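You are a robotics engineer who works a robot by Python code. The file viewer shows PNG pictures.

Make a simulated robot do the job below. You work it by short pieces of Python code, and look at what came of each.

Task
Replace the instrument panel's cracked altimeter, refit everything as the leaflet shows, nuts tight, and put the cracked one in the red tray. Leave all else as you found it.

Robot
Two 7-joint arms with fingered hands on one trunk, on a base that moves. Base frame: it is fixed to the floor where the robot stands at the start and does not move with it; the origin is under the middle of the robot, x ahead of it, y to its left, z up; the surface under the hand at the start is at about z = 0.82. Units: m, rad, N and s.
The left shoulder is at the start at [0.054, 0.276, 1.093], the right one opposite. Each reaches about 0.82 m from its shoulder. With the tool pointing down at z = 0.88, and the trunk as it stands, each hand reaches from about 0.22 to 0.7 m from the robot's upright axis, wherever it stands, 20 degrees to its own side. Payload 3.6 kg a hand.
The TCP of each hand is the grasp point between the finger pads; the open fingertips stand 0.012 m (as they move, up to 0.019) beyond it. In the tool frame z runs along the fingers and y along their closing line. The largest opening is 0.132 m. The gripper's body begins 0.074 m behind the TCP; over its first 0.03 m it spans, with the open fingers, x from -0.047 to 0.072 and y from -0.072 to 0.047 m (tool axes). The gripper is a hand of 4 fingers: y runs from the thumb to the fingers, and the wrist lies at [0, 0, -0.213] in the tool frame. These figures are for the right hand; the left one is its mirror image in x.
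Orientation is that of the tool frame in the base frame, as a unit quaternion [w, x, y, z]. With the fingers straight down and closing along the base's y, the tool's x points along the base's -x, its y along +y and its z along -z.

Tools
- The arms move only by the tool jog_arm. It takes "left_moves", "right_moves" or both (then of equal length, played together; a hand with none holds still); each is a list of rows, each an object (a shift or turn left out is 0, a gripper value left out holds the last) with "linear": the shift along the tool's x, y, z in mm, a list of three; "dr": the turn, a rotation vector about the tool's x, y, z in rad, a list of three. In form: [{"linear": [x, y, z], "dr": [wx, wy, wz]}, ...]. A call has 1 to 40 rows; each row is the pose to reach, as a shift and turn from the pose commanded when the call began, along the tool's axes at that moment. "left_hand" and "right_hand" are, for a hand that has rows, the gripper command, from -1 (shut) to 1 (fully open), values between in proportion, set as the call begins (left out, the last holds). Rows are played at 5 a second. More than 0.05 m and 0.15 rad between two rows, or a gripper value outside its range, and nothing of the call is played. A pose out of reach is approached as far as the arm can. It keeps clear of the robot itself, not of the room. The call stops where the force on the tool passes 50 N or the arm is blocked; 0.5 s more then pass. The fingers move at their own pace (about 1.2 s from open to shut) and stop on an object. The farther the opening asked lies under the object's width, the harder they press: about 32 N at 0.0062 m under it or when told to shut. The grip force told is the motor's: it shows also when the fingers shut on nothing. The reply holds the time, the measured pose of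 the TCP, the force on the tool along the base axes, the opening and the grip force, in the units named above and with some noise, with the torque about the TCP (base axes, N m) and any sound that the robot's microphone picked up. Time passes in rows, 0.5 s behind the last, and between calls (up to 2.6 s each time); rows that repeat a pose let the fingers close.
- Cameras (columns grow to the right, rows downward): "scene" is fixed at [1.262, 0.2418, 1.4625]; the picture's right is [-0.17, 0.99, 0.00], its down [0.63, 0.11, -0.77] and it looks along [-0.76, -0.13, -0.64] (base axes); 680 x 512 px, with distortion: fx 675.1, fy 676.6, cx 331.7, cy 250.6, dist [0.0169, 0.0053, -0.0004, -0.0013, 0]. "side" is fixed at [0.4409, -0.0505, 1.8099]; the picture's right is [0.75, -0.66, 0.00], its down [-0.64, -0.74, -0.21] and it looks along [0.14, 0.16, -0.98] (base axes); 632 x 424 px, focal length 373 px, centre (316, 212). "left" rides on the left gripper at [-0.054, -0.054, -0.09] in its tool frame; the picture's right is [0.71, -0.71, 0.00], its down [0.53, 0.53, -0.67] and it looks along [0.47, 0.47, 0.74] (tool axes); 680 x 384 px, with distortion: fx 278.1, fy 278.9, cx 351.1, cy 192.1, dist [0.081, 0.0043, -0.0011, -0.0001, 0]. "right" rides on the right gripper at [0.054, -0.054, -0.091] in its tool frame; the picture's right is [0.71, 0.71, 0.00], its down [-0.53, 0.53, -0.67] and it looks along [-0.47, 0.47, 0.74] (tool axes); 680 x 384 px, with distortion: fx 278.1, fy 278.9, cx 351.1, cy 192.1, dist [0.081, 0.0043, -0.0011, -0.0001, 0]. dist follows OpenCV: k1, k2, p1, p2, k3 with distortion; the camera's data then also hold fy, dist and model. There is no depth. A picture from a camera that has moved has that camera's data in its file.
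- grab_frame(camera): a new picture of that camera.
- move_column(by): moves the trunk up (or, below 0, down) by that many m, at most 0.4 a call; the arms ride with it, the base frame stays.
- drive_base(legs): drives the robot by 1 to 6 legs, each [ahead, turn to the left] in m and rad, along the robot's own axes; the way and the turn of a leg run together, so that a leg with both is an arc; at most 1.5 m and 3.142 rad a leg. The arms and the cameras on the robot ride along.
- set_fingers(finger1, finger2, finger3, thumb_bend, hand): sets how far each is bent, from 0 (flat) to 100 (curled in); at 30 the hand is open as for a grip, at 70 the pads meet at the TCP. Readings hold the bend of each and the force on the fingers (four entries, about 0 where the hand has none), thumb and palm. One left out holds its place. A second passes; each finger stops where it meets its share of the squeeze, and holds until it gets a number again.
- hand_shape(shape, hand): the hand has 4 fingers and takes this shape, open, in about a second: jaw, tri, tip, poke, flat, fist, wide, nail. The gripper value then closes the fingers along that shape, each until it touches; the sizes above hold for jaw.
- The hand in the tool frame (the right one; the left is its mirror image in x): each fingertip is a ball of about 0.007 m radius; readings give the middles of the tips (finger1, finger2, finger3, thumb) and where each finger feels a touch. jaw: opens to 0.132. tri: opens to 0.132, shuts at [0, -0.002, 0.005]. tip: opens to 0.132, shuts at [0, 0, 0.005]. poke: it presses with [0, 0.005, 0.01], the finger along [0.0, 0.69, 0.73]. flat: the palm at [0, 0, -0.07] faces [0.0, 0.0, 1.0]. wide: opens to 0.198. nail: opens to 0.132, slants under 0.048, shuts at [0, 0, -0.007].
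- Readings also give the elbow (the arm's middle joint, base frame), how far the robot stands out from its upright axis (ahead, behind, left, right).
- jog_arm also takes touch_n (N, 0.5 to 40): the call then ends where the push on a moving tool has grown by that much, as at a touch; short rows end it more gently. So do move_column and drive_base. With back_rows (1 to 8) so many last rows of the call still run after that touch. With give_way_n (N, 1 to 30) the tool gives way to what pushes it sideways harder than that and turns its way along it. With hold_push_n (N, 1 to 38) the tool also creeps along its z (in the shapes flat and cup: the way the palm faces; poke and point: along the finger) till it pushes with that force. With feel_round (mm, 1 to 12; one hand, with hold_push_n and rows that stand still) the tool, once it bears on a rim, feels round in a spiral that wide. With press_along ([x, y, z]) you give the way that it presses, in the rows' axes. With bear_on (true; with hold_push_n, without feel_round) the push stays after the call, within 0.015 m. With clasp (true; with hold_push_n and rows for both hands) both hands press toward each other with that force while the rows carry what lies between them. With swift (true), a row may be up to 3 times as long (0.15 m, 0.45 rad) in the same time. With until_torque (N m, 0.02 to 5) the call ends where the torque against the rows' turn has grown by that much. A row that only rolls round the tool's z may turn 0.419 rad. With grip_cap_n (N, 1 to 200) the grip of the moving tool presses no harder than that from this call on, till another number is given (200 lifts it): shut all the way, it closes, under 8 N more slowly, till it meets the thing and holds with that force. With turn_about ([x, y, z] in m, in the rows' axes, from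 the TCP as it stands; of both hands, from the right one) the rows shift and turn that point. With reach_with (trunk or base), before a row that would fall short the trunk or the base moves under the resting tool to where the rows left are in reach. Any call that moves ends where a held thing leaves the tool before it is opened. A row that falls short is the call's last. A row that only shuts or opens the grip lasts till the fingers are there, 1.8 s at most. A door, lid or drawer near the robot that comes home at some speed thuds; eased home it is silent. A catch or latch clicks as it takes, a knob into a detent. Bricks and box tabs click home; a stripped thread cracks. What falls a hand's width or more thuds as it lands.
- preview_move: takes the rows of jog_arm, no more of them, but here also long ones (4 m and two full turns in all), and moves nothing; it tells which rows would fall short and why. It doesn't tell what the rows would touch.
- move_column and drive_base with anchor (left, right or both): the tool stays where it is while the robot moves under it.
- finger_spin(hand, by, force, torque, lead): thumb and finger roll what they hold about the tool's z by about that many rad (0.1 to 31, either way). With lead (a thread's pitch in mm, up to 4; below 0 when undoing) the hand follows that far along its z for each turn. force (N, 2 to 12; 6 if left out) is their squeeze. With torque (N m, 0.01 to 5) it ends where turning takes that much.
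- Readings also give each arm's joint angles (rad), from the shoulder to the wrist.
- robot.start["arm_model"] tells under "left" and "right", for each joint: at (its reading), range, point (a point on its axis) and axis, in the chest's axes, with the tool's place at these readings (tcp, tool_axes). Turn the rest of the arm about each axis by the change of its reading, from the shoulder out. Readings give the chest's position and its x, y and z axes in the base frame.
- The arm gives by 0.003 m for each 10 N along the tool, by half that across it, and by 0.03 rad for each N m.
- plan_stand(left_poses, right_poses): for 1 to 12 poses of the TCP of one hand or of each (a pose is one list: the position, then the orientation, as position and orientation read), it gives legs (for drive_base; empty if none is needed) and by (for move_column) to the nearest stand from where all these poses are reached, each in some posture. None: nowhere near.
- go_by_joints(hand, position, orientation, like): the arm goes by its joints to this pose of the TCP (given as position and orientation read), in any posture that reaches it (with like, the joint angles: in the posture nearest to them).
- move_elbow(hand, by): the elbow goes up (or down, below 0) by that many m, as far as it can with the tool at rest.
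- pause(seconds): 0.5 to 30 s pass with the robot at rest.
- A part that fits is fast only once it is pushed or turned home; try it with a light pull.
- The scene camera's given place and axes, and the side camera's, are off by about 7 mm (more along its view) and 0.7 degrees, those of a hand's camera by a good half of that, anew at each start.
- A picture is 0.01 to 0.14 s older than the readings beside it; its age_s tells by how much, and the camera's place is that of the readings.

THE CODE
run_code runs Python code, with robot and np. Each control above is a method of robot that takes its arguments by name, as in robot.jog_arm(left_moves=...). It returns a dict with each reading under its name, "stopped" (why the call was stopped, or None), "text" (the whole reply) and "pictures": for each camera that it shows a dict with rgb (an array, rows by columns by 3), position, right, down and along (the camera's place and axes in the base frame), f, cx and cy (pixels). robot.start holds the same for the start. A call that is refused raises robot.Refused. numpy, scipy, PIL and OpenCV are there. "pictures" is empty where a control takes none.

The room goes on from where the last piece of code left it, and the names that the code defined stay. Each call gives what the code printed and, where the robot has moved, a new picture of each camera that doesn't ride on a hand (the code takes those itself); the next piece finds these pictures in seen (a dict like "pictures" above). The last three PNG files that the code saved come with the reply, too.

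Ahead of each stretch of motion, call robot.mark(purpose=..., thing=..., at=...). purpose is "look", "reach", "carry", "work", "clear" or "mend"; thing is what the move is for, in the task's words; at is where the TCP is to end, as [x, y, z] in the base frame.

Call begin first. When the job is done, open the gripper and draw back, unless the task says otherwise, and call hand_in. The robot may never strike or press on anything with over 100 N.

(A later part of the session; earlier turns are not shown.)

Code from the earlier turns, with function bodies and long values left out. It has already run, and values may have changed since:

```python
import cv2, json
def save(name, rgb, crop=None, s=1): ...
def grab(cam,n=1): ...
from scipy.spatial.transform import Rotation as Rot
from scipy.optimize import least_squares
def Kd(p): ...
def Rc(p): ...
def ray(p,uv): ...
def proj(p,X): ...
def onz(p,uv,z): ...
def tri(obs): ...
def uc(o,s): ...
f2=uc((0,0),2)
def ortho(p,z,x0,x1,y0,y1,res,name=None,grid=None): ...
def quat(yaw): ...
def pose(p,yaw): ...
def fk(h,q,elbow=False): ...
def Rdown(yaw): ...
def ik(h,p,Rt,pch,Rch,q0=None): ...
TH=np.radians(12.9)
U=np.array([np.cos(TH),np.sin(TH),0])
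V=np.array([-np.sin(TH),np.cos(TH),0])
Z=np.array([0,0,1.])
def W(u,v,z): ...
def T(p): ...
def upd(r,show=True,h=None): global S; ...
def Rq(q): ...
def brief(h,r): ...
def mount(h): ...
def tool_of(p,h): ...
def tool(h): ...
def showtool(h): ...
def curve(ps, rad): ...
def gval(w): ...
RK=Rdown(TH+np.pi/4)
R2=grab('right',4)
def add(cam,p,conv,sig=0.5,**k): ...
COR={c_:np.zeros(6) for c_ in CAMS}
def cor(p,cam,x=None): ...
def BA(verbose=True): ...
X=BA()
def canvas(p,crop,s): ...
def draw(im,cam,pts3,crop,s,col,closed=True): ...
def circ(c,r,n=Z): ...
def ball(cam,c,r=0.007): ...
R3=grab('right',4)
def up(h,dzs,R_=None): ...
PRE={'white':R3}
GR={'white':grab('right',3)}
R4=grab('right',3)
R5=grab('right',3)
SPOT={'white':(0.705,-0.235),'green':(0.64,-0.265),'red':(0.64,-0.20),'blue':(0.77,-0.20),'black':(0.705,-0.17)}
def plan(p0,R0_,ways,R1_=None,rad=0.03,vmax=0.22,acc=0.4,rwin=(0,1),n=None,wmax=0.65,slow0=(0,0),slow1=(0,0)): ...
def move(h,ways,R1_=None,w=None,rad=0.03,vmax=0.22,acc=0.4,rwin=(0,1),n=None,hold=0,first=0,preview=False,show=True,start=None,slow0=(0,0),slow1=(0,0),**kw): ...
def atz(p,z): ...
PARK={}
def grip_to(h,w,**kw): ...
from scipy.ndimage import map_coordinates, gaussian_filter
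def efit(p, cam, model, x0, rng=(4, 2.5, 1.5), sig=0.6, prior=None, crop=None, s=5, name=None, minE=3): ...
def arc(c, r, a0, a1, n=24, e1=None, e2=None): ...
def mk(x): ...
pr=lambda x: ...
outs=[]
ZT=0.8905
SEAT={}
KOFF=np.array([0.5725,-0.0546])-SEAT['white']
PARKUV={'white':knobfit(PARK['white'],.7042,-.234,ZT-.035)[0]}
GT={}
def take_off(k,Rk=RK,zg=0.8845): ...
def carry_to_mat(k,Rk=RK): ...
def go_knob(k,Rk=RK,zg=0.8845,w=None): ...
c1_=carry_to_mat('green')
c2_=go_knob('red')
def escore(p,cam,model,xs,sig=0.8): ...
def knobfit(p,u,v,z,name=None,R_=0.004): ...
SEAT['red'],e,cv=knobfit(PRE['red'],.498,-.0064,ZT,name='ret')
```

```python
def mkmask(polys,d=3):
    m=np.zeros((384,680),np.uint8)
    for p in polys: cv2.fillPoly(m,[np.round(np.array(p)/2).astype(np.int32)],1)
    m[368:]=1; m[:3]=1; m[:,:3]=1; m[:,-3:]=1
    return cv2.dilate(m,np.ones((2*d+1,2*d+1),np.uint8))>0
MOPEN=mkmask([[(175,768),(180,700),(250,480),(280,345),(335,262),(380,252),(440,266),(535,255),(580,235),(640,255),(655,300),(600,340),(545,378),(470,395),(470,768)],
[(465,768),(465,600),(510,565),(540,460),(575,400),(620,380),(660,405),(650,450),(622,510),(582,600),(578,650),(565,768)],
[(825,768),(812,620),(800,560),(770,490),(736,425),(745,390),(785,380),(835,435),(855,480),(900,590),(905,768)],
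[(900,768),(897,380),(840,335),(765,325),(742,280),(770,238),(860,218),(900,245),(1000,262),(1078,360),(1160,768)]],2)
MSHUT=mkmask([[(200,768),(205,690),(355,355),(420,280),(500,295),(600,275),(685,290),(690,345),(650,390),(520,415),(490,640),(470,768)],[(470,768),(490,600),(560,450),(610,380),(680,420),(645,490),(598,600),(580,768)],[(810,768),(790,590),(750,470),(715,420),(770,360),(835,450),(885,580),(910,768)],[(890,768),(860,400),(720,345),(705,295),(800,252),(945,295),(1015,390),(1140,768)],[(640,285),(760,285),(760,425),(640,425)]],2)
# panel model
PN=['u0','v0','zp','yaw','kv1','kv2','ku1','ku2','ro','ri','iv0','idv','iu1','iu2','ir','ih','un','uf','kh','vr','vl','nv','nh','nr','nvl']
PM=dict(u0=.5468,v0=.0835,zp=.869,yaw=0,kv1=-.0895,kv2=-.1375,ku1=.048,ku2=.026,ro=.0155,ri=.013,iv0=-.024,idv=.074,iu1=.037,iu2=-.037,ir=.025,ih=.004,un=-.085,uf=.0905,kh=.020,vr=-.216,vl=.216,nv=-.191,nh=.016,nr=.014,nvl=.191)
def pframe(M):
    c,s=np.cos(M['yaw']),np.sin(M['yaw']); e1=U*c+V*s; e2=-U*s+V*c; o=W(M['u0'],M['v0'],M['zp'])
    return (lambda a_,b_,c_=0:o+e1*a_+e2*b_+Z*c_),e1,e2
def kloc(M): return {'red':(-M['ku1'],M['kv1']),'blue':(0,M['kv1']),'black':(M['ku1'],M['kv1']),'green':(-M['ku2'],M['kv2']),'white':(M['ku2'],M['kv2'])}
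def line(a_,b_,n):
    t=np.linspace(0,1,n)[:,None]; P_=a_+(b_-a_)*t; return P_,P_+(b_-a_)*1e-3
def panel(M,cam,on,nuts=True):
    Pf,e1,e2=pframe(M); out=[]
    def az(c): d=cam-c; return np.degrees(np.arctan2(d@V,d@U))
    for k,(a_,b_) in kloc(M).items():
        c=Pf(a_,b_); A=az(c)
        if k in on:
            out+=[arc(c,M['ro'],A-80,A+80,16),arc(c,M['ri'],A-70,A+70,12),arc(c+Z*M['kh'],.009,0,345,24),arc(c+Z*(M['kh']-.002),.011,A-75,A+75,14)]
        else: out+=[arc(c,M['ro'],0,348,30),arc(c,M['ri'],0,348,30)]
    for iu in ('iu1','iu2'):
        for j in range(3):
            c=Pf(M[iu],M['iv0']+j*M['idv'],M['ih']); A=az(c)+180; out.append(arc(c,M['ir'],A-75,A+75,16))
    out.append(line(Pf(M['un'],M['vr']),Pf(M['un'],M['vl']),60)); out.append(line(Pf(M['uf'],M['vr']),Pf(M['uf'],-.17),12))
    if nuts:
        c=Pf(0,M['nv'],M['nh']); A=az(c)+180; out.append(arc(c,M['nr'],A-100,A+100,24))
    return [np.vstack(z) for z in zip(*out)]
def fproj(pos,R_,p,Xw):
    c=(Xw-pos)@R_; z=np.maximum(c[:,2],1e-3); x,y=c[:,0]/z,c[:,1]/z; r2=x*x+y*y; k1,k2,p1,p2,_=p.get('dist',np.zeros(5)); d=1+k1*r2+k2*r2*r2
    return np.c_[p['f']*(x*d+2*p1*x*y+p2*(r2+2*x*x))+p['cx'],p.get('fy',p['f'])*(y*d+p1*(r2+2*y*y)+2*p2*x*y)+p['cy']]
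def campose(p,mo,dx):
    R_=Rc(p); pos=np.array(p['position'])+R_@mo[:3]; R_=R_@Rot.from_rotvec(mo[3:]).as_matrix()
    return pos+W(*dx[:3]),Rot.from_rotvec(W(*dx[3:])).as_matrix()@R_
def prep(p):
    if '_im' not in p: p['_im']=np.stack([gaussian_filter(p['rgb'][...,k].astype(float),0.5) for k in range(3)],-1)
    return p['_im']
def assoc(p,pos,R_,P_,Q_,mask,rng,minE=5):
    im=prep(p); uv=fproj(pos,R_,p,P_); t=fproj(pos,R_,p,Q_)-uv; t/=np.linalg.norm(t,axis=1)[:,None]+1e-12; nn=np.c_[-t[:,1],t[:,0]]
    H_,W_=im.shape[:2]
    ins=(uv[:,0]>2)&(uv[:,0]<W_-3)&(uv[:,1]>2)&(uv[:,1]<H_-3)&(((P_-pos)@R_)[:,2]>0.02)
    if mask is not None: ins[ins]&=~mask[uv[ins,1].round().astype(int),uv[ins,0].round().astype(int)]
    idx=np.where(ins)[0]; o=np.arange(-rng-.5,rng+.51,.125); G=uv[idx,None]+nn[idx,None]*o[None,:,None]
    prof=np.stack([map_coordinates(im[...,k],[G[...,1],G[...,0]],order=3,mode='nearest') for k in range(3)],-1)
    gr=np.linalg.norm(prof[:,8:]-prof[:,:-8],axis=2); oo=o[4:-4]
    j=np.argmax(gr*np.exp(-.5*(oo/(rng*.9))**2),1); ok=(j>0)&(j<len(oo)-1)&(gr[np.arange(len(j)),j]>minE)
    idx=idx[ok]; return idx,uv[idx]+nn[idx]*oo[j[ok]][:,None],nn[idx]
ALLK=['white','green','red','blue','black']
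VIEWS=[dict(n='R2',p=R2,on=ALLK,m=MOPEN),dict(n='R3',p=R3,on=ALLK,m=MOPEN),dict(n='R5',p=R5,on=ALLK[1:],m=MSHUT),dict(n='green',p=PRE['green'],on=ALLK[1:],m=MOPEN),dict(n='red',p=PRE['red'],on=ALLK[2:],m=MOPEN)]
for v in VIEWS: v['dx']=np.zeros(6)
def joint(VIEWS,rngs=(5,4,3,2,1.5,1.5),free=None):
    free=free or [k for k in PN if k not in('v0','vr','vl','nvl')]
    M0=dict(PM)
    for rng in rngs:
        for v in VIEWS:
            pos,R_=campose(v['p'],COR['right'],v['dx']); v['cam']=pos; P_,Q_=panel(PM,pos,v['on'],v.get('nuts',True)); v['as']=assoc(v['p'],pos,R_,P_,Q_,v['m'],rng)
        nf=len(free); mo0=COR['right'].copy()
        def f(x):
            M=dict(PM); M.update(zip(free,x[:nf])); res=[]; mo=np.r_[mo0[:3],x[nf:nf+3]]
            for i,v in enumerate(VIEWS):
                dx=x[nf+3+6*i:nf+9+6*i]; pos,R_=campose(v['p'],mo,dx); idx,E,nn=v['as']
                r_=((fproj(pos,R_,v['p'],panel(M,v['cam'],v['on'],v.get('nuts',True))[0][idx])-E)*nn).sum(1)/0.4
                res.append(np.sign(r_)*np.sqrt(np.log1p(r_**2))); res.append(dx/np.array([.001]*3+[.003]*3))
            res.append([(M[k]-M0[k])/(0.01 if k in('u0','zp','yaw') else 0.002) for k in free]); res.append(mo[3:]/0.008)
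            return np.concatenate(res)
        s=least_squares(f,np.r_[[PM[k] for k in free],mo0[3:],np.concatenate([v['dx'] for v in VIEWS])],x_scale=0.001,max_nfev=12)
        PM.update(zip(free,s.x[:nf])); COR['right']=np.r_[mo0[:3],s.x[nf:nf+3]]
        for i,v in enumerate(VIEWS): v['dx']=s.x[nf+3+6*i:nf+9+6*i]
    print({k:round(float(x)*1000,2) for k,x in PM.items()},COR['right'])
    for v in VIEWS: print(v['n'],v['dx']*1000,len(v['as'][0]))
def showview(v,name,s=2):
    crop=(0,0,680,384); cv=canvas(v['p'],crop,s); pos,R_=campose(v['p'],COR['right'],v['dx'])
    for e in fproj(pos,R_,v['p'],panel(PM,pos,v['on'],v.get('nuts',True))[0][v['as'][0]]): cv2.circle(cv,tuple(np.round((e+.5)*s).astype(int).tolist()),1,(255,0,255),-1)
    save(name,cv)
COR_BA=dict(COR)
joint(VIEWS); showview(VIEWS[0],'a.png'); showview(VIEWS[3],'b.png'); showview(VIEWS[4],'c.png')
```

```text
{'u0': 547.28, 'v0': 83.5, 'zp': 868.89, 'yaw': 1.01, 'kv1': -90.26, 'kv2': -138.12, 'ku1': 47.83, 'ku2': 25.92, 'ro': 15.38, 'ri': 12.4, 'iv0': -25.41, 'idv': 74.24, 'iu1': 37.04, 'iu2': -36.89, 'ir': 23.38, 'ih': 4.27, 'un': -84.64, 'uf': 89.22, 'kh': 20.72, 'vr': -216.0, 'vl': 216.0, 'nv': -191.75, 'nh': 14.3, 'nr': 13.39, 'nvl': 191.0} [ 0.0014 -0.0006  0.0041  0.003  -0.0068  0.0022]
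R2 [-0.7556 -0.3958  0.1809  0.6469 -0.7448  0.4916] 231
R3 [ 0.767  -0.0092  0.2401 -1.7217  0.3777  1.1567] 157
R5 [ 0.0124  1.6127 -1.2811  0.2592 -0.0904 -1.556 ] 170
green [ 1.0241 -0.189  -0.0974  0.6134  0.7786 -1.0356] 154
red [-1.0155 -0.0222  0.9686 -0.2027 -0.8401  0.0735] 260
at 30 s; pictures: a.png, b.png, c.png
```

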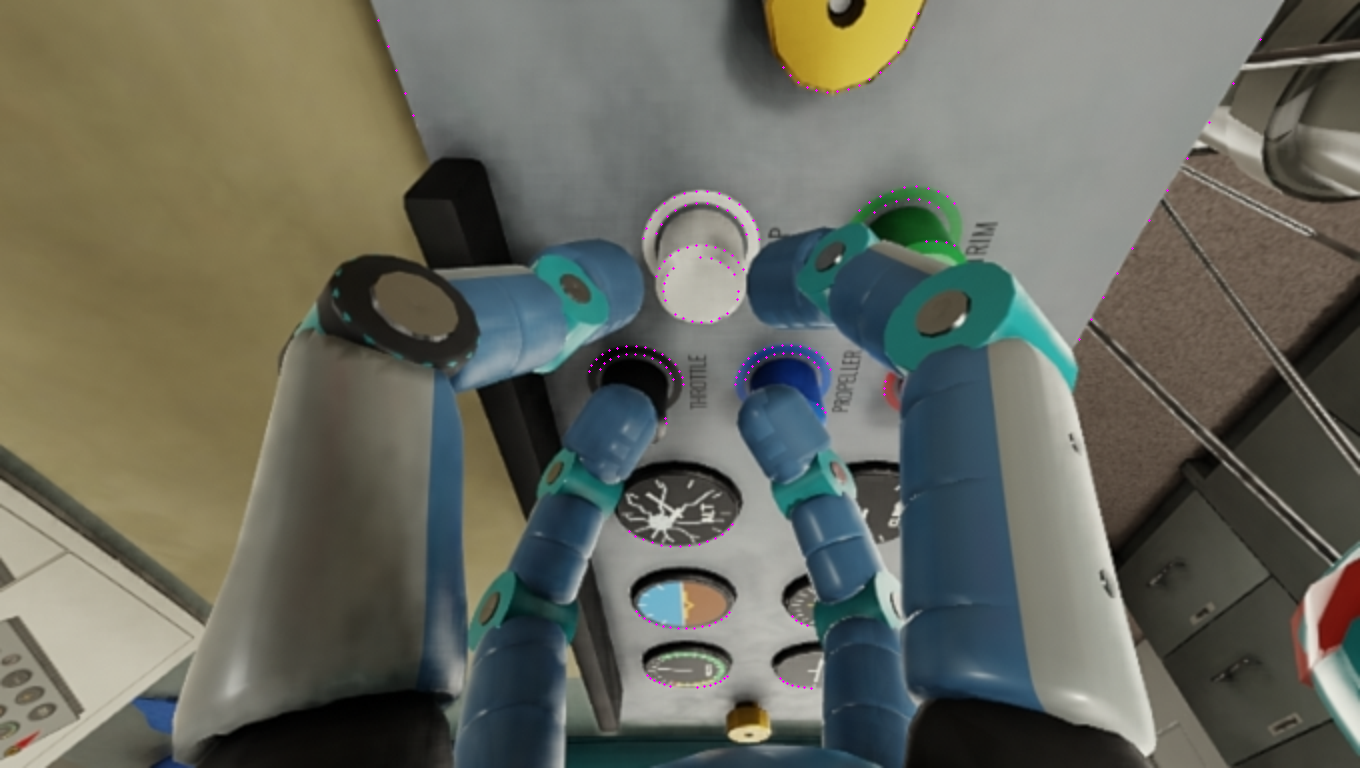

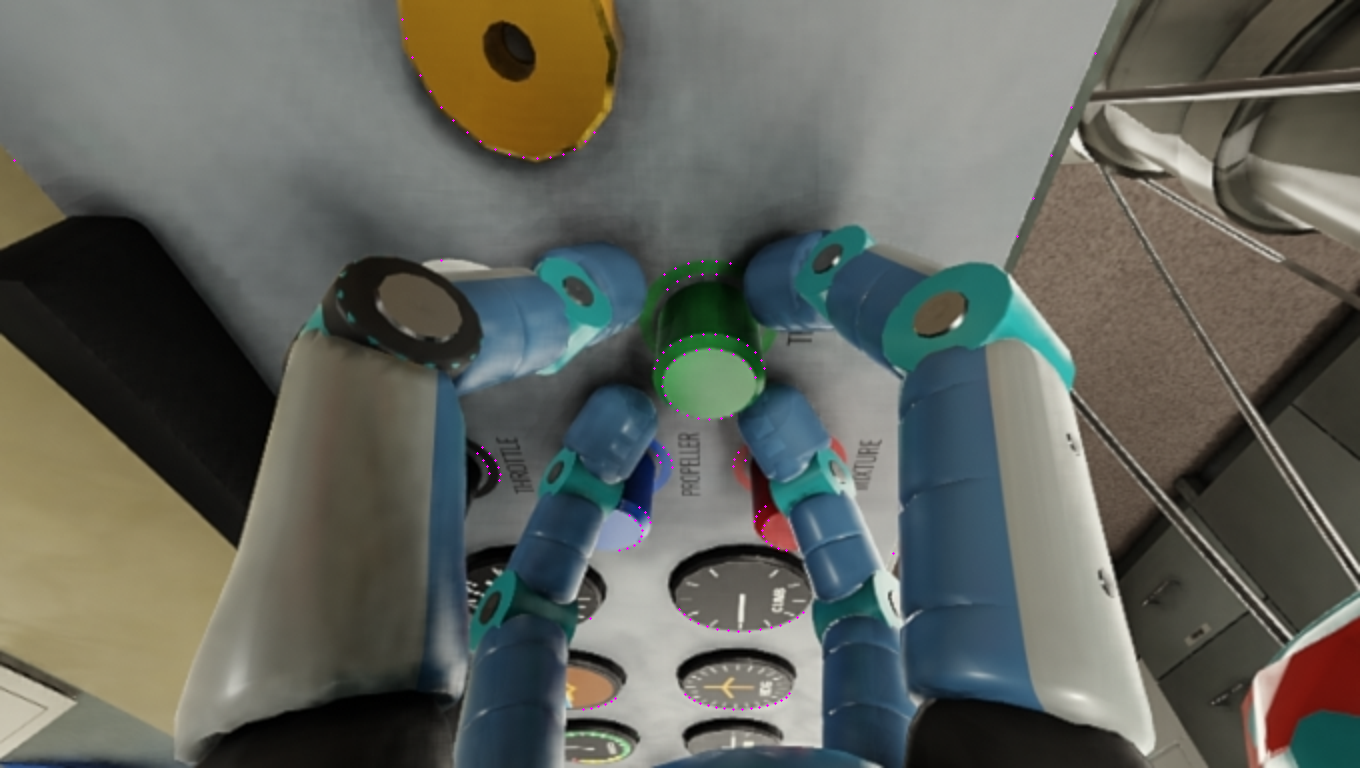

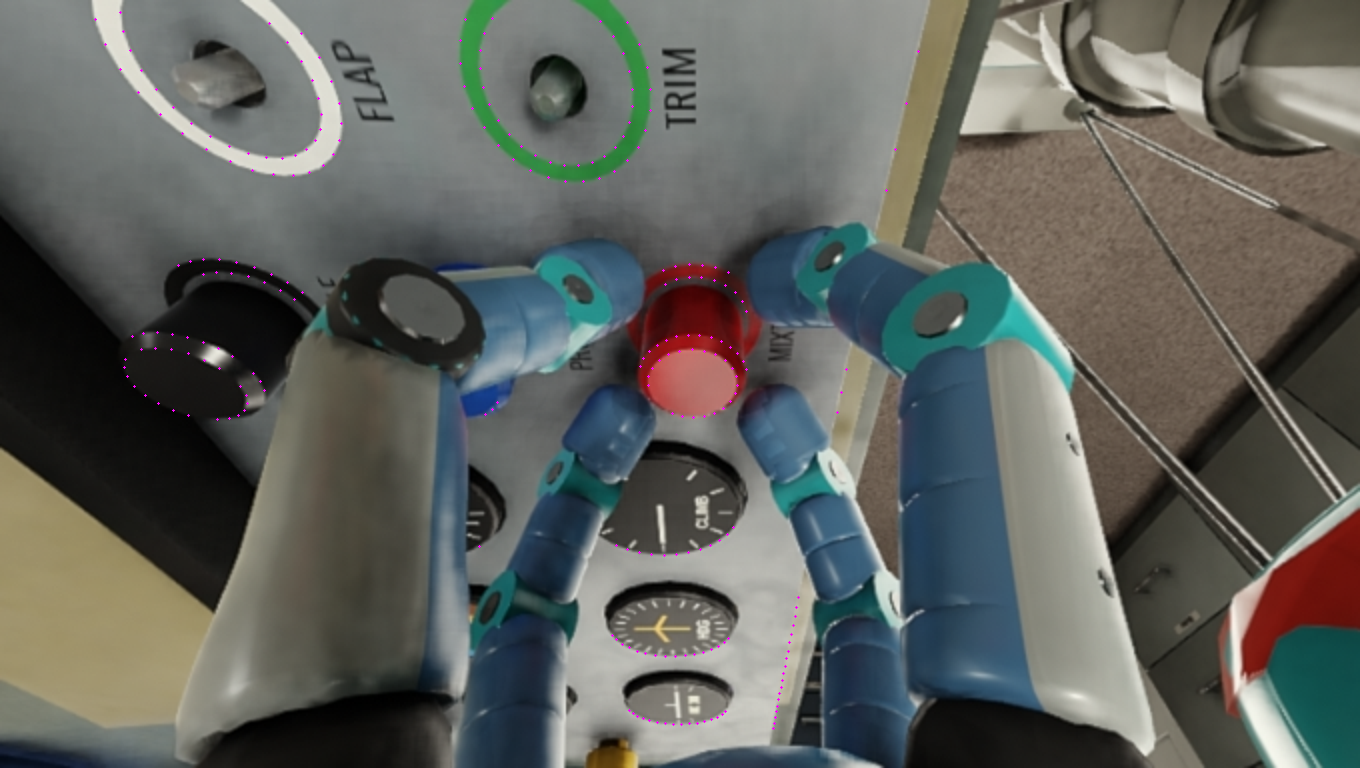

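```python
def loc(p,on,mask,nuts=True,rngs=(5,3,2,1.5),name=None,dx0=None,M=None):
    dx=np.zeros(6) if dx0 is None else np.array(dx0,float); M=M or PM
    for rng in rngs:
        pos,R_=campose(p,COR['right'],dx); P_,Q_=panel(M,pos,on,nuts); idx,E,nn=assoc(p,pos,R_,P_,Q_,mask,rng)
        def f(d):
            pos,R_=campose(p,COR['right'],d); r_=((fproj(pos,R_,p,P_[idx])-E)*nn).sum(1)/0.4
            return np.r_[np.sign(r_)*np.sqrt(np.log1p(r_**2)),d/np.array([.001]*3+[.003]*3)]
        so=least_squares(f,dx,x_scale=0.001); dx=so.x
    if name: showview(dict(p=p,dx=dx,on=on,nuts=nuts,**{'as':(idx,)}),name)
    return fixpic(p,dx),dx,len(idx),float(np.median(np.abs(so.fun[:-6]))*.4)
def fixpic(p,dx):
    # picture whose given camera pose is corrected by dx
    q=dict(p); Rd=Rot.from_rotvec(W(*dx[3:])).as_matrix(); R_=Rc(p); o=R_@COR['right'][:3]
    q['position']=np.array(p['position'])+o+W(*dx[:3])-Rd@o; q['right'],q['down'],q['along']=(Rd@R_).T; return q
def knob3(p,u,v,z,name=None,a0=-170,a1=-10):
    x,e=knobfit(p,u,v,z)[:2]
    def m(x):
        c=W(*x); return [arc(c,.009,0,350,36),arc(c-Z*.002,.011,a0,a1)]
    return efit(p,'right',m,[x[0],x[1],z],rng=(2,1.5),name=name)
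for nm,p,on,mask in [('R3',R3,ALLK,MOPEN),('GRw',GR['white'],ALLK,MSHUT),('R4',R4,ALLK,MSHUT),('R5',R5,ALLK[1:],MSHUT),('GRg',GR['green'],ALLK[1:],MSHUT),('red',PRE['red'],ALLK[2:],MOPEN)]:
    q,dx,n,e=loc(p,on,mask); pt,Rt=tool_of(q,'right'); t_=T(pt)
    x,e2=knob3(q,t_[0],t_[1],t_[2]+.005,a0=-125,a1=-55)
    print(nm,'tcp',t_*1000,'dx',dx*1000,n,round(e,2),'knob-tcp',(x-t_)*1000,round(e2,2))
Pf,_,_=pframe(PM); print({k:T(Pf(*ab))*1000 for k,ab in kloc(PM).items()})
```

```text
R3 tcp [572.911  -54.7181 885.3937] dx [ 0.7641 -0.0175  0.2329 -1.6366  0.4336  1.098 ] 157 0.12 knob-tcp [ 0.385  -0.3342  4.7863] 0.12
GRw tcp [573.0305 -54.6913 884.9403] dx [ 0.857   0.1083  0.244  -1.6718  0.4693  1.1858] 119 0.12 knob-tcp [ 0.2516 -0.4577  5.3648] 0.12
R4 tcp [573.1233 -54.6202 885.0286] dx [ 0.751   0.1113  0.1006 -1.7177  0.0976  1.268 ] 118 0.11 knob-tcp [ 0.1607 -0.3452  5.1304] 0.1
R5 tcp [573.0964 -54.0996 918.2989] dx [ 0.0531  1.5968 -1.3103  0.3924  0.1564 -1.4966] 171 0.12 knob-tcp [0.1802 0.0794 4.8757] 0.13
GRg tcp [521.2775 -54.7209 884.0953] dx [ 0.6164  0.6891 -0.4559  0.1952 -3.0827 -0.9322] 99 0.12 knob-tcp [ 0.0625 -0.2546  5.71  ] 0.11
red tcp [498.2858  -7.0108 885.8255] dx [-1.0021 -0.0218  0.9769 -0.2386 -0.7561  0.1606] 259 0.12 knob-tcp [1.2741 0.2379 3.633 ] 0.12
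{'red': array([499.543 ,  -6.8074, 868.8877]), 'blue': array([547.3724,  -6.7591, 868.8877]), 'black': array([595.2018,  -6.7107, 868.8877]), 'green': array([521.5043, -54.6438, 868.8877]), 'white': array([573.3372, -54.5914, 868.8877])}
at 30 s; pictures: none, as the robot has not moved
```

```python
SEATP={k:Pf(*ab) for k,ab in kloc(PM).items()}
ZT=PM['zp']+PM['kh']; ZM=ZT-0.0355
ON=['red','blue','black']
def here(mask,n=3,nuts=True,name=None):
    p=grab('right',n); q,dx,n_,e=loc(p,ON,mask,nuts=nuts,name=name); st=tool_of(q,'right')
    print('  located',T(st[0])*1000,'rot',Rot.from_matrix(st[1]@Rdown(TH).T).as_rotvec(),'dx',dx*1000,n_,round(e,2)); return st,q
def take_off(k,Rk=RK,zg=0.885,mask=MOPEN):
    st,PRE[k]=here(mask); g=atz(SEATP[k],zg)
    assert np.linalg.norm(g-st[0])<0.005
    robot.mark(purpose='reach',thing=k+' knob',at=list(g))
    r=move('right',[g],Rk,w=0,n=1,hold=2,start=st); print(r.get('right_touch'))
    GR[k]=grab('right',2); return r
def carry_to_mat(k,Rk=RK):
    p0=tool('right')[0]; u_,v_=SPOT[k]
    robot.mark(purpose='carry',thing=k+' knob',at=list(W(u_,v_,0.85)))
    r=move('right',[atz(p0,0.932),W(u_,v_,0.932),W(u_,v_,0.8545)],Rk,rad=[0.02,0.045],slow0=(0.018,0.035),slow1=(0.01,0.05))
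    assert r['stopped'] is None and r['right_grip_width']>0.014
    ON.remove(k)
    r=upd(robot.jog_arm(right_moves=up('right',-np.arange(1.5,12,1.5)),touch_n=1.5),h='right'); showtool('right')
    assert r['stopped']
    robot.mark(purpose='clear',thing=k+' knob',at=list(W(u_,v_,0.85)))
    grip_to('right',0.033); PARK[k]=grab('right',3)
def go_knob(k,Rk=RK,zg=0.886,w=None):
    p0=tool('right')[0]; g=atz(SEATP[k],zg)
    robot.mark(purpose='reach',thing=k+' knob',at=list(g))
    return move('right',[atz(p0,0.925),atz(g,0.925),g],Rk,w=w,rad=[0.045,0.022],slow0=(0.012,0.08),slow1=(0.022,0.05))
take_off('red'); carry_to_mat('red'); go_knob('blue')
st,q=here(MOPEN,name='a.png')
```

```text
located [498.2863  -7.0097 885.8343] rot [-0.0017  0.0022  0.7874] dx [-1.0058 -0.0181  0.9878 -0.2661 -0.7489  0.0949] 259 0.12
t=30.7 stop=None uvz=[ 0.4997 -0.0087  0.8855] rot=[-0.002  0.002  0.785] F=[0.2, -0.2, 0.7] M=[-0.03, 0.02, 0.02] w=0.0156 gf=31.5 ff=[16.5, 15.7, 15.3, 0.1, 14.9, 0.0] ["right joints allow a turn about the tool's z of: [3.491, -2.443]"]
right true uvz [ 0.4986 -0.0077  0.8849] rot [-0.0003  0.0038  0.7865]
[[0.0133, -0.0004, 0.0068], [0.0009, 0.0114, 0.0059], [-0.0099, 0.0001, 0.0062], [-0.0001, -0.01, 0.0051]]
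t=33.6 stop=None uvz=[ 0.6414 -0.1997  0.8539] rot=[-0.002  0.002  0.787] F=[-0.8, -0.5, 0.9] M=[-0.01, 0.04, -0.02] w=0.0163 gf=32.0 ff=[27.5, 25.7, 26.4, 0.0, 32.6, 0.0] ["right joints allow a turn about the tool's z of: [4.189, -1.745]", 'heard: pop']
right true uvz [ 0.6412 -0.1992  0.8538] rot [0.0008 0.0015 0.7885]
t=34.8 stop=stopped in row 4 (right hand): the force on the tool changed by as much as was asked; the commanded pose now lies on the row's line, as far along as the tool got uvz=[ 0.6409 -0.1994  0.8514] rot=[-0.002 -0.     0.787] F=[0.4, 0.2, 1.3] M=[0.03, 0.0, -0.03] w=0.0163 gf=32.3 ff=[27.6, 26.0, 26.6, 0.1, 32.7, 0.1] ["right joints allow a turn about the tool's z of: [4.189, -1.745]", "stopped in row 4 (right hand): the force on the tool changed by as much as was asked; the commanded pose now lies on the row's line, as far along as the tool got"]
right true uvz [ 0.6417 -0.1993  0.8507] rot [ 0.0014 -0.001   0.7869]
t=36.0 stop=None uvz=[ 0.641  -0.1997  0.8499] rot=[-0.002 -0.     0.787] F=[0.2, -0.4, 0.8] M=[-0.03, 0.0, 0.01] w=0.0339 gf=0.1 ff=[0.0, 0.0, 0.1, 0.0, 0.0, 0.0] ["right joints allow a turn about the tool's z of: [4.189, -1.745]"]
t=38.7 stop=None uvz=[ 0.5464 -0.0086  0.8881] rot=[0.    0.    0.787] F=[-0.2, 0.2, -0.6] M=[0.03, -0.02, -0.01] w=0.0335 gf=0.2 ff=[0.0, 0.1, 0.1, 0.0, 0.0, 0.1] ["right joints allow a turn about the tool's z of: [3.665, -2.269]"]
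right true uvz [ 0.5477 -0.0089  0.8876] rot [ 0.0001 -0.0014  0.7879]
  located [546.8995  -7.8574 887.2957] rot [ 0.0012 -0.0006  0.7876] dx [-0.734   0.9452 -0.3936  0.8352  0.9148 -0.2969] 219 0.12
at 39 s; pictures: scene, side, a.png
```

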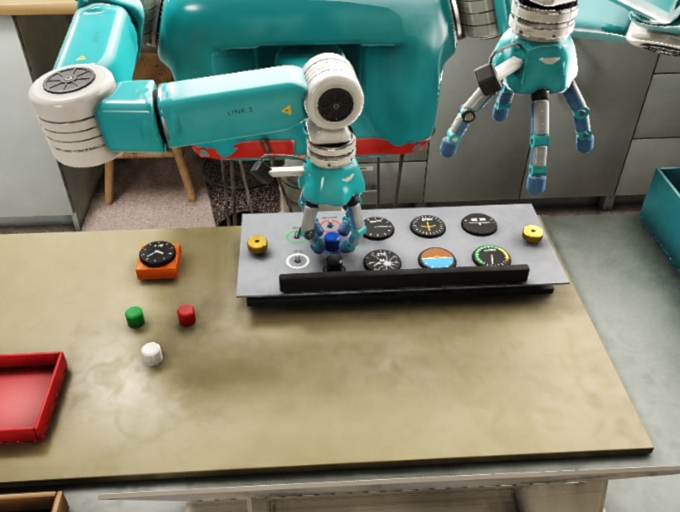

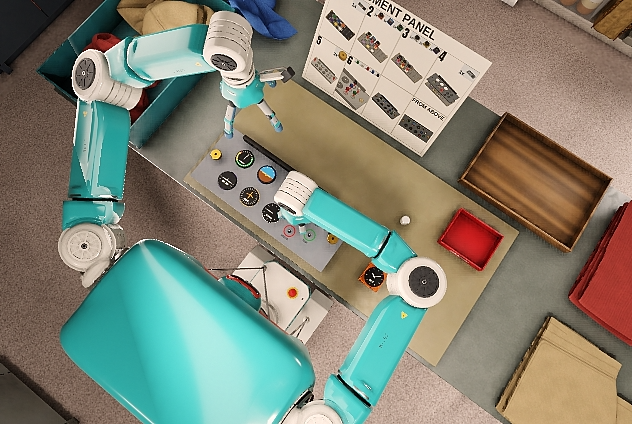

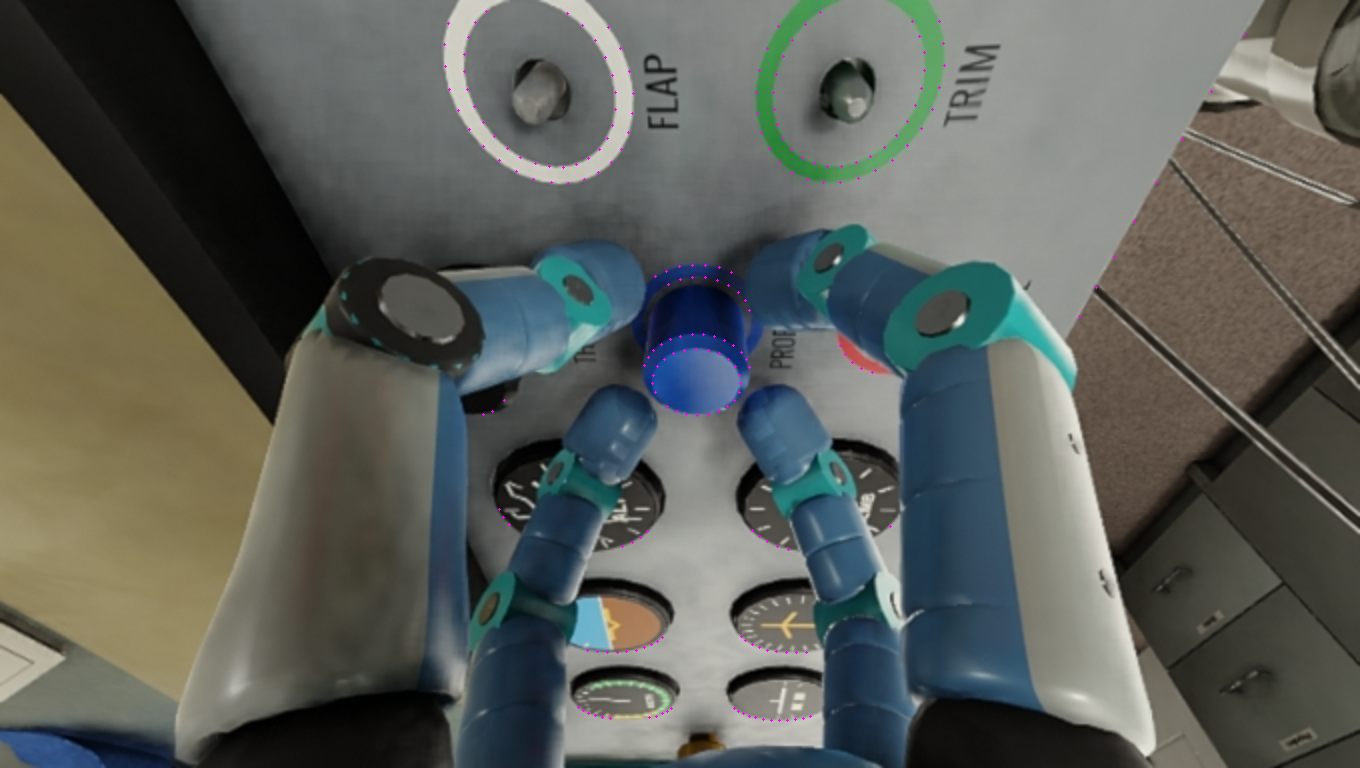

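```python
take_off('blue'); carry_to_mat('blue')
SPOT['black']=(0.71,-0.16)
R0Y=Rdown(TH)
p0=tool('right')[0]; g=atz(SEATP['black'],0.925)
robot.mark(purpose='reach',thing='black knob',at=list(atz(g,0.885)))
mid=W(0.70,-0.115,0.93)
r=move('right',[atz(p0,0.93),atz(g,0.93)],R0Y,rad=0.045,slow0=(0.012,0.08),rwin=(0.25,1))
r=upd(robot.hand_shape(shape='tip',hand='right'),h='right'); print(r['right_fingertips'],r['right_bend'])
R7=grab('right',3); save('a.png',R7['rgb'],s=2)
```

```text
located [546.8949  -7.8543 887.2933] rot [ 0.0012 -0.0006  0.7877] dx [-0.73    0.945  -0.3987  0.8712  0.9308 -0.1994] 219 0.12
t=39.8 stop=None uvz=[ 0.5483 -0.0069  0.8858] rot=[0.    0.    0.778] F=[1.3, 0.8, 2.2] M=[-0.03, -0.02, 0.03] w=0.0169 gf=15.9 ff=[0.7, 0.7, 1.7, 0.1, 0.6, 0.0] ["right joints allow a turn about the tool's z of: [3.665, -2.269]"]
right true uvz [ 0.5482 -0.0064  0.8853] rot [0.0021 0.0001 0.7785]
[[0.0124, 0.0001, 0.0068], [0.0007, 0.0112, 0.0069], [-0.0101, 0.0001, 0.0068], [0.0002, -0.0099, 0.0073]]
t=43.3 stop=None uvz=[ 0.7704 -0.1985  0.8554] rot=[ 0.    -0.002  0.79 ] F=[-0.2, 0.5, 0.4] M=[0.01, -0.02, -0.02] w=0.0159 gf=32.0 ff=[29.0, 30.0, 29.1, 0.0, 31.2, 0.1] ["right joints allow a turn about the tool's z of: [4.538, -1.396]", 'heard: pop']
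right true uvz [ 0.7694 -0.1995  0.8544] rot [ 0.0007 -0.0042  0.7879]
t=45.1 stop=stopped in row 7 (right hand): the force on the tool changed by as much as was asked; the commanded pose now lies on the row's line, as far along as the tool got uvz=[ 0.771  -0.2     0.8482] rot=[-0.002 -0.     0.788] F=[0.2, -0.4, 0.6] M=[0.0, -0.03, 0.01] w=0.0159 gf=31.8 ff=[29.6, 30.4, 29.4, 0.1, 31.2, 0.1] ["right joints allow a turn about the tool's z of: [4.712, -1.396]", "stopped in row 7 (right hand): the force on the tool changed by as much as was asked; the commanded pose now lies on the row's line, as far along as the tool got"]
right true uvz [ 0.7709 -0.1991  0.8499] rot [ 0.0016 -0.0052  0.7879]
t=46.4 stop=None uvz=[ 0.7709 -0.1999  0.8478] rot=[-0.002 -0.     0.788] F=[0.0, 1.1, -0.7] M=[0.04, -0.05, 0.0] w=0.0339 gf=0.0 ff=[0.0, 0.0, 0.0, 0.0, 0.1, 0.0] ["right joints allow a turn about the tool's z of: [4.712, -1.396]"]
t=48.9 stop=None uvz=[ 0.5959 -0.0048  0.9284] rot=[ 0.     0.    -0.003] F=[0.0, 0.0, 0.5] M=[0.01, 0.04, 0.02] w=0.0339 gf=0.1 ff=[0.1, 0.0, 0.0, 0.0, 0.1, 0.0] ["right joints allow a turn about the tool's z of: [2.967, -2.793]"]
right true uvz [ 0.5947 -0.0072  0.9283] rot [-0.0012 -0.0002 -0.0027]
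t=49.8 stop=None uvz=[ 0.5962 -0.0052  0.9284] rot=[-0.     0.002 -0.001] F=[-0.2, -0.8, -0.2] M=[0.01, -0.01, 0.01] w=0.1308 gf=0.0 ff=[0.0, 0.1, 0.0, 0.0, 0.0, 0.0] []
[[0.0939, 0.0001, -0.0075], [-0.0005, 0.0721, 0.0056], [-0.0888, 0.0001, -0.0027], [0.0001, -0.0729, 0.0066]] [8.0, 31.0, 14.0, 32.0]
at 50 s; pictures: scene, side, a.png
```

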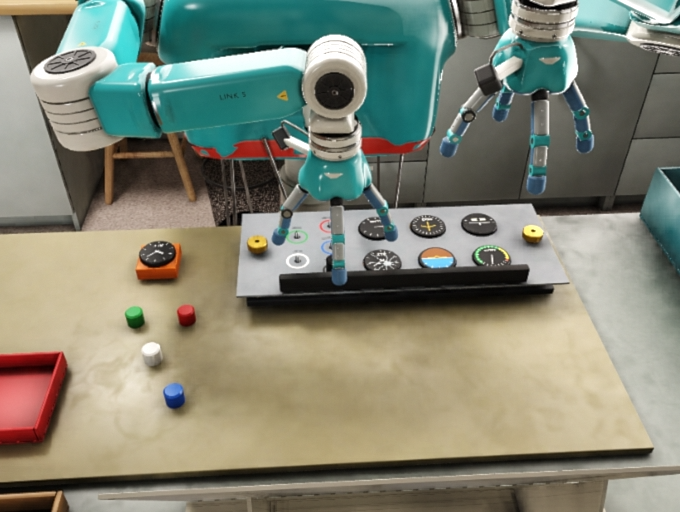

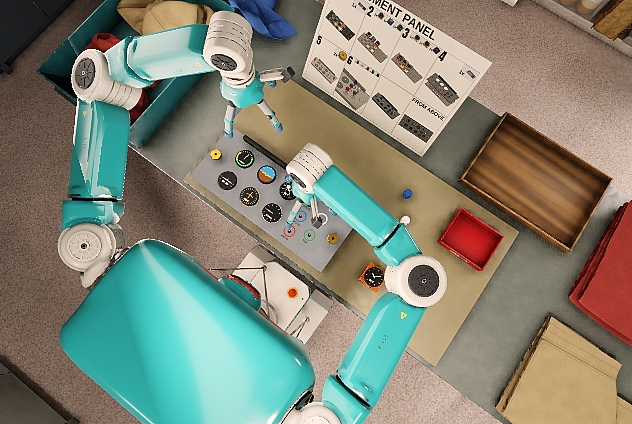

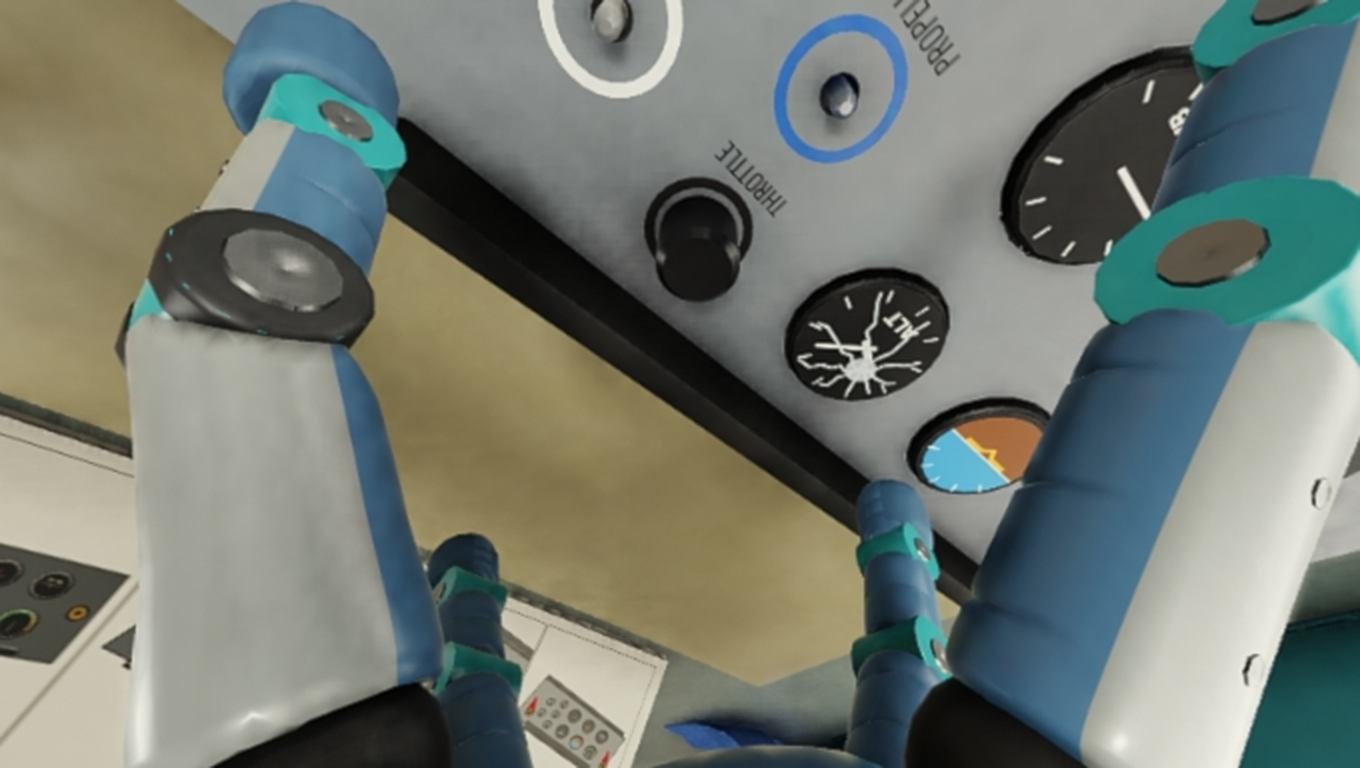

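```python
MWIDE=mkmask([[(120,768),(110,340),(160,220),(215,60),(290,0),(400,50),(410,170),(380,300),(445,600),(450,768)],[(425,540),(500,530),(535,768),(425,768)],[(855,480),(925,475),(955,640),(900,768),(840,768)],[(905,768),(940,640),(1090,290),(1185,30),(1220,0),(1360,0),(1360,400),(1240,768)]],2)
st,q7=here(MWIDE,name='a.png')
qb=fixpic(PRE['blue'],np.zeros(6))
cq=cor(PRE['blue'],'right')
for k,uv in (('white',(535,108)),('green',(853,108))):
    o,v=ray(cq,f2(*uv)); c_=SEATP[k]; t=((c_-o)[:2]@v[:2])/(v[:2]@v[:2]); print(k,'shaft tip',T(o+v*t)*1000)
g=atz(SEATP['black'],0.8855)
r=move('right',[g],R0Y,w=0.034,vmax=0.04,acc=0.1,start=st,n=7); print(r['right_fingertips'],r['right_bend'])
R8=grab('right',3); save('b.png',R8['rgb'],s=2)
```

```text
located [595.6351  -5.55   928.209 ] rot [ 0.0014 -0.0002 -0.0006] dx [-0.527  -0.3644 -1.9845  0.8528 -1.8878  0.5522] 175 0.13
white shaft tip [572.9197 -54.179  876.5224]
green shaft tip [521.9177 -54.2954 877.1949]
t=51.7 stop=None uvz=[ 0.5934 -0.0073  0.8858] rot=[-0.     0.002 -0.001] F=[-0.3, -0.2, -0.2] M=[0.0, -0.03, 0.0] w=0.0377 gf=6.7 ff=[0.0, 0.0, 0.1, 0.0, 0.0, 0.0] ["right joints allow a turn about the tool's z of: [3.142, -2.793]"]
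right true uvz [ 0.5932 -0.0076  0.8862] rot [ 0.0005 -0.0005 -0.0012]
[[0.0963, -0.0001, -0.009], [-0.0005, 0.0222, 0.0045], [-0.0965, 0.0001, -0.0086], [0.0001, -0.0259, 0.0044]] [6.0, 61.0, 6.0, 58.0]
at 52 s; pictures: scene, side, a.png, b.png
```

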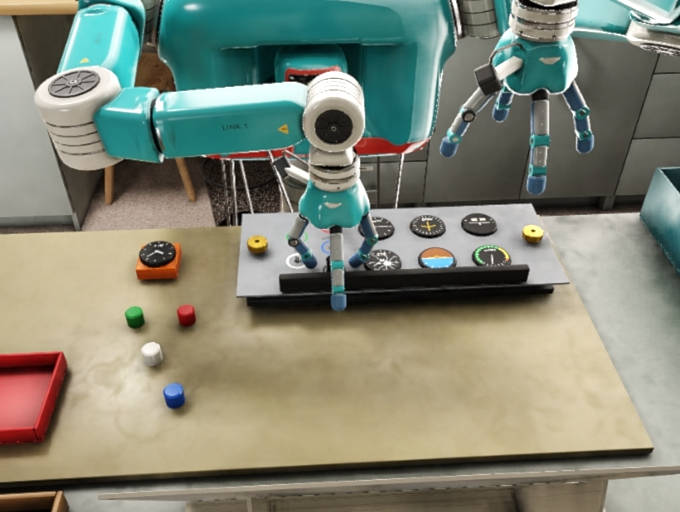

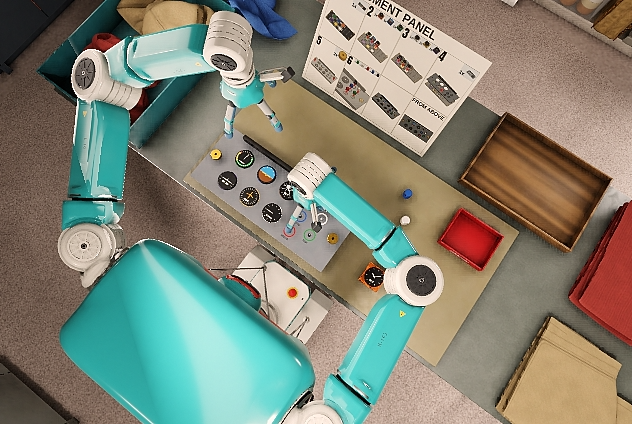

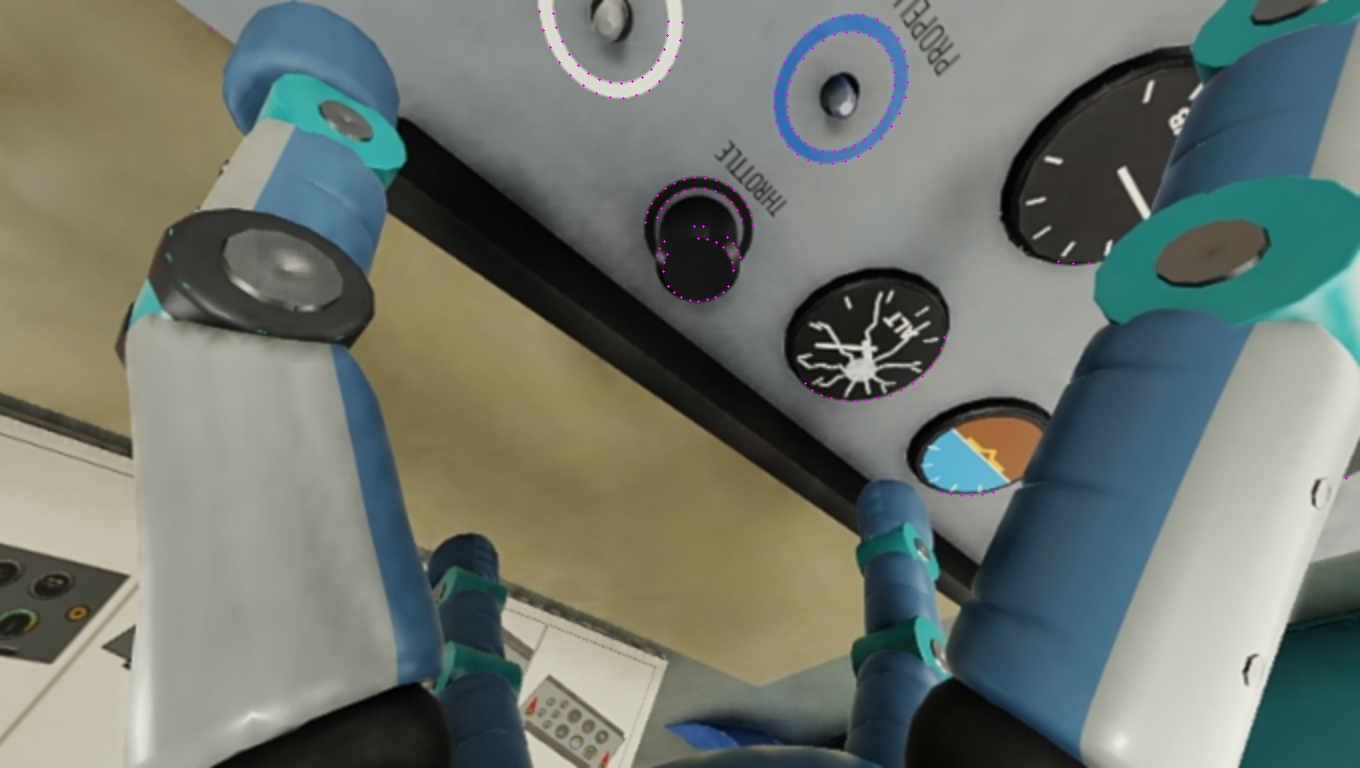

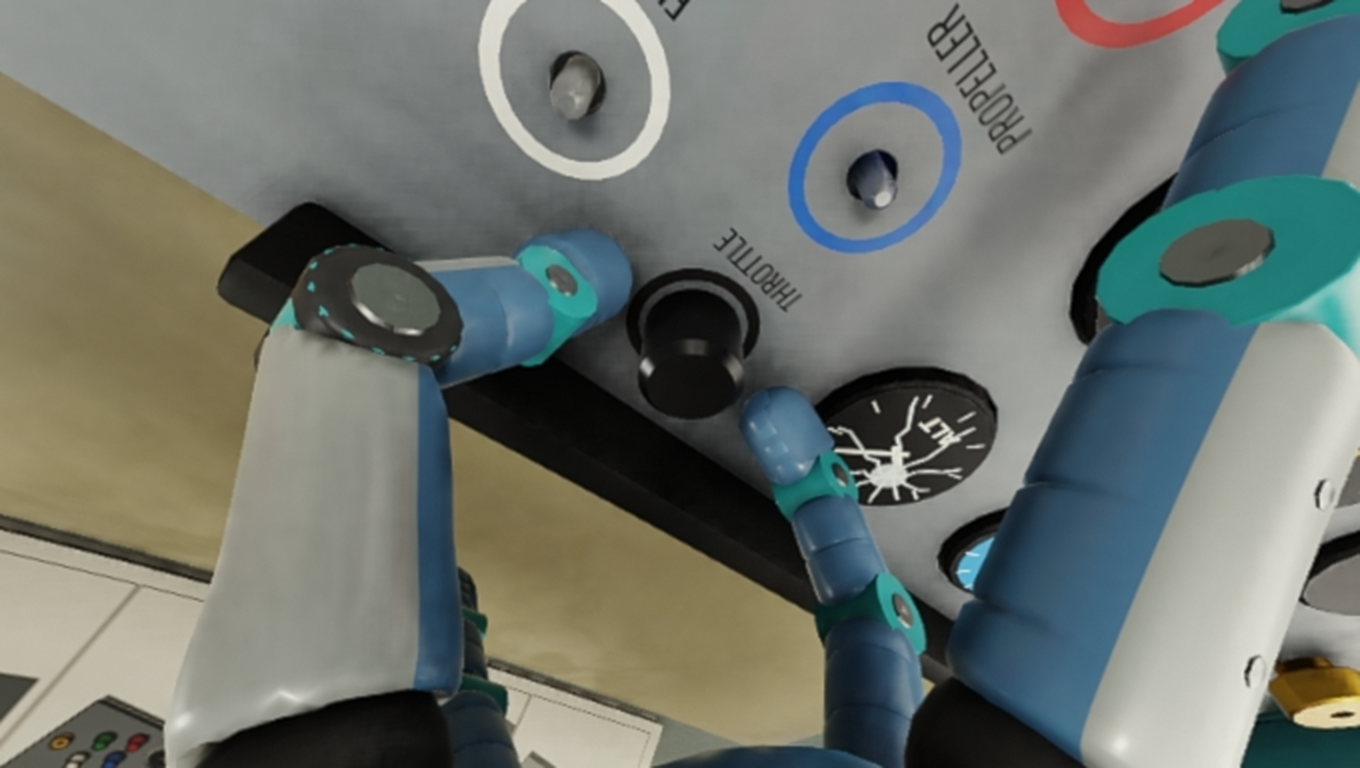

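```python
MTIP=mkmask([[(165,768),(170,690),(255,340),(310,248),(380,242),(430,258),(520,240),(590,225),(645,255),(685,300),(690,345),(600,385),(505,415),(490,690),(520,768)],[(820,768),(790,590),(750,470),(715,420),(770,360),(835,430),(860,490),(925,600),(925,768)],[(905,768),(940,640),(1090,290),(1210,30),(1230,0),(1360,0),(1360,400),(1240,768)]],2)
st,q=here(MTIP)
g=atz(SEATP['black'],0.885)
r=move('right',[g],R0Y,w=0,n=1,hold=4,start=st); print(r.get('right_touch'),r['right_fingertips'])
GR['black']=grab('right',3); save('a.png',GR['black']['rgb'],(250,90,450,270),4); st,q=here(MTIP)
```

```text
located [593.4144  -6.4761 885.7004] rot [ 0.0009 -0.0017 -0.001 ] dx [ 0.0965  1.092  -0.5239  0.0899 -1.1908  0.2532] 175 0.12
t=53.2 stop=None uvz=[ 0.5972 -0.0092  0.8845] rot=[-0.012  0.003 -0.003] F=[1.6, 0.4, 0.8] M=[0.02, -0.02, 0.02] w=0.0214 gf=24.4 ff=[0.1, 18.4, 0.0, 0.0, 18.2, 0.0] ["right joints allow a turn about the tool's z of: [3.142, -2.793]"]
right true uvz [ 0.5966 -0.008   0.884 ] rot [-0.0088  0.0004 -0.0009]
[None, [0.0012, 0.0122, 0.0042], None, [0.0017, -0.0095, 0.0039]] [[0.0896, 0.0001, -0.0036], [0.0, 0.0156, 0.0046], [-0.0905, -0.0006, -0.0054], [0.0005, -0.0128, 0.0038]]
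  located [596.6992  -7.4623 883.6364] rot [-0.0082 -0.0014 -0.0011] dx [-0.0874  0.5255 -0.49    0.1921 -1.8793 -0.1542] 166 0.12
at 53 s; pictures: scene, side, a.png
```

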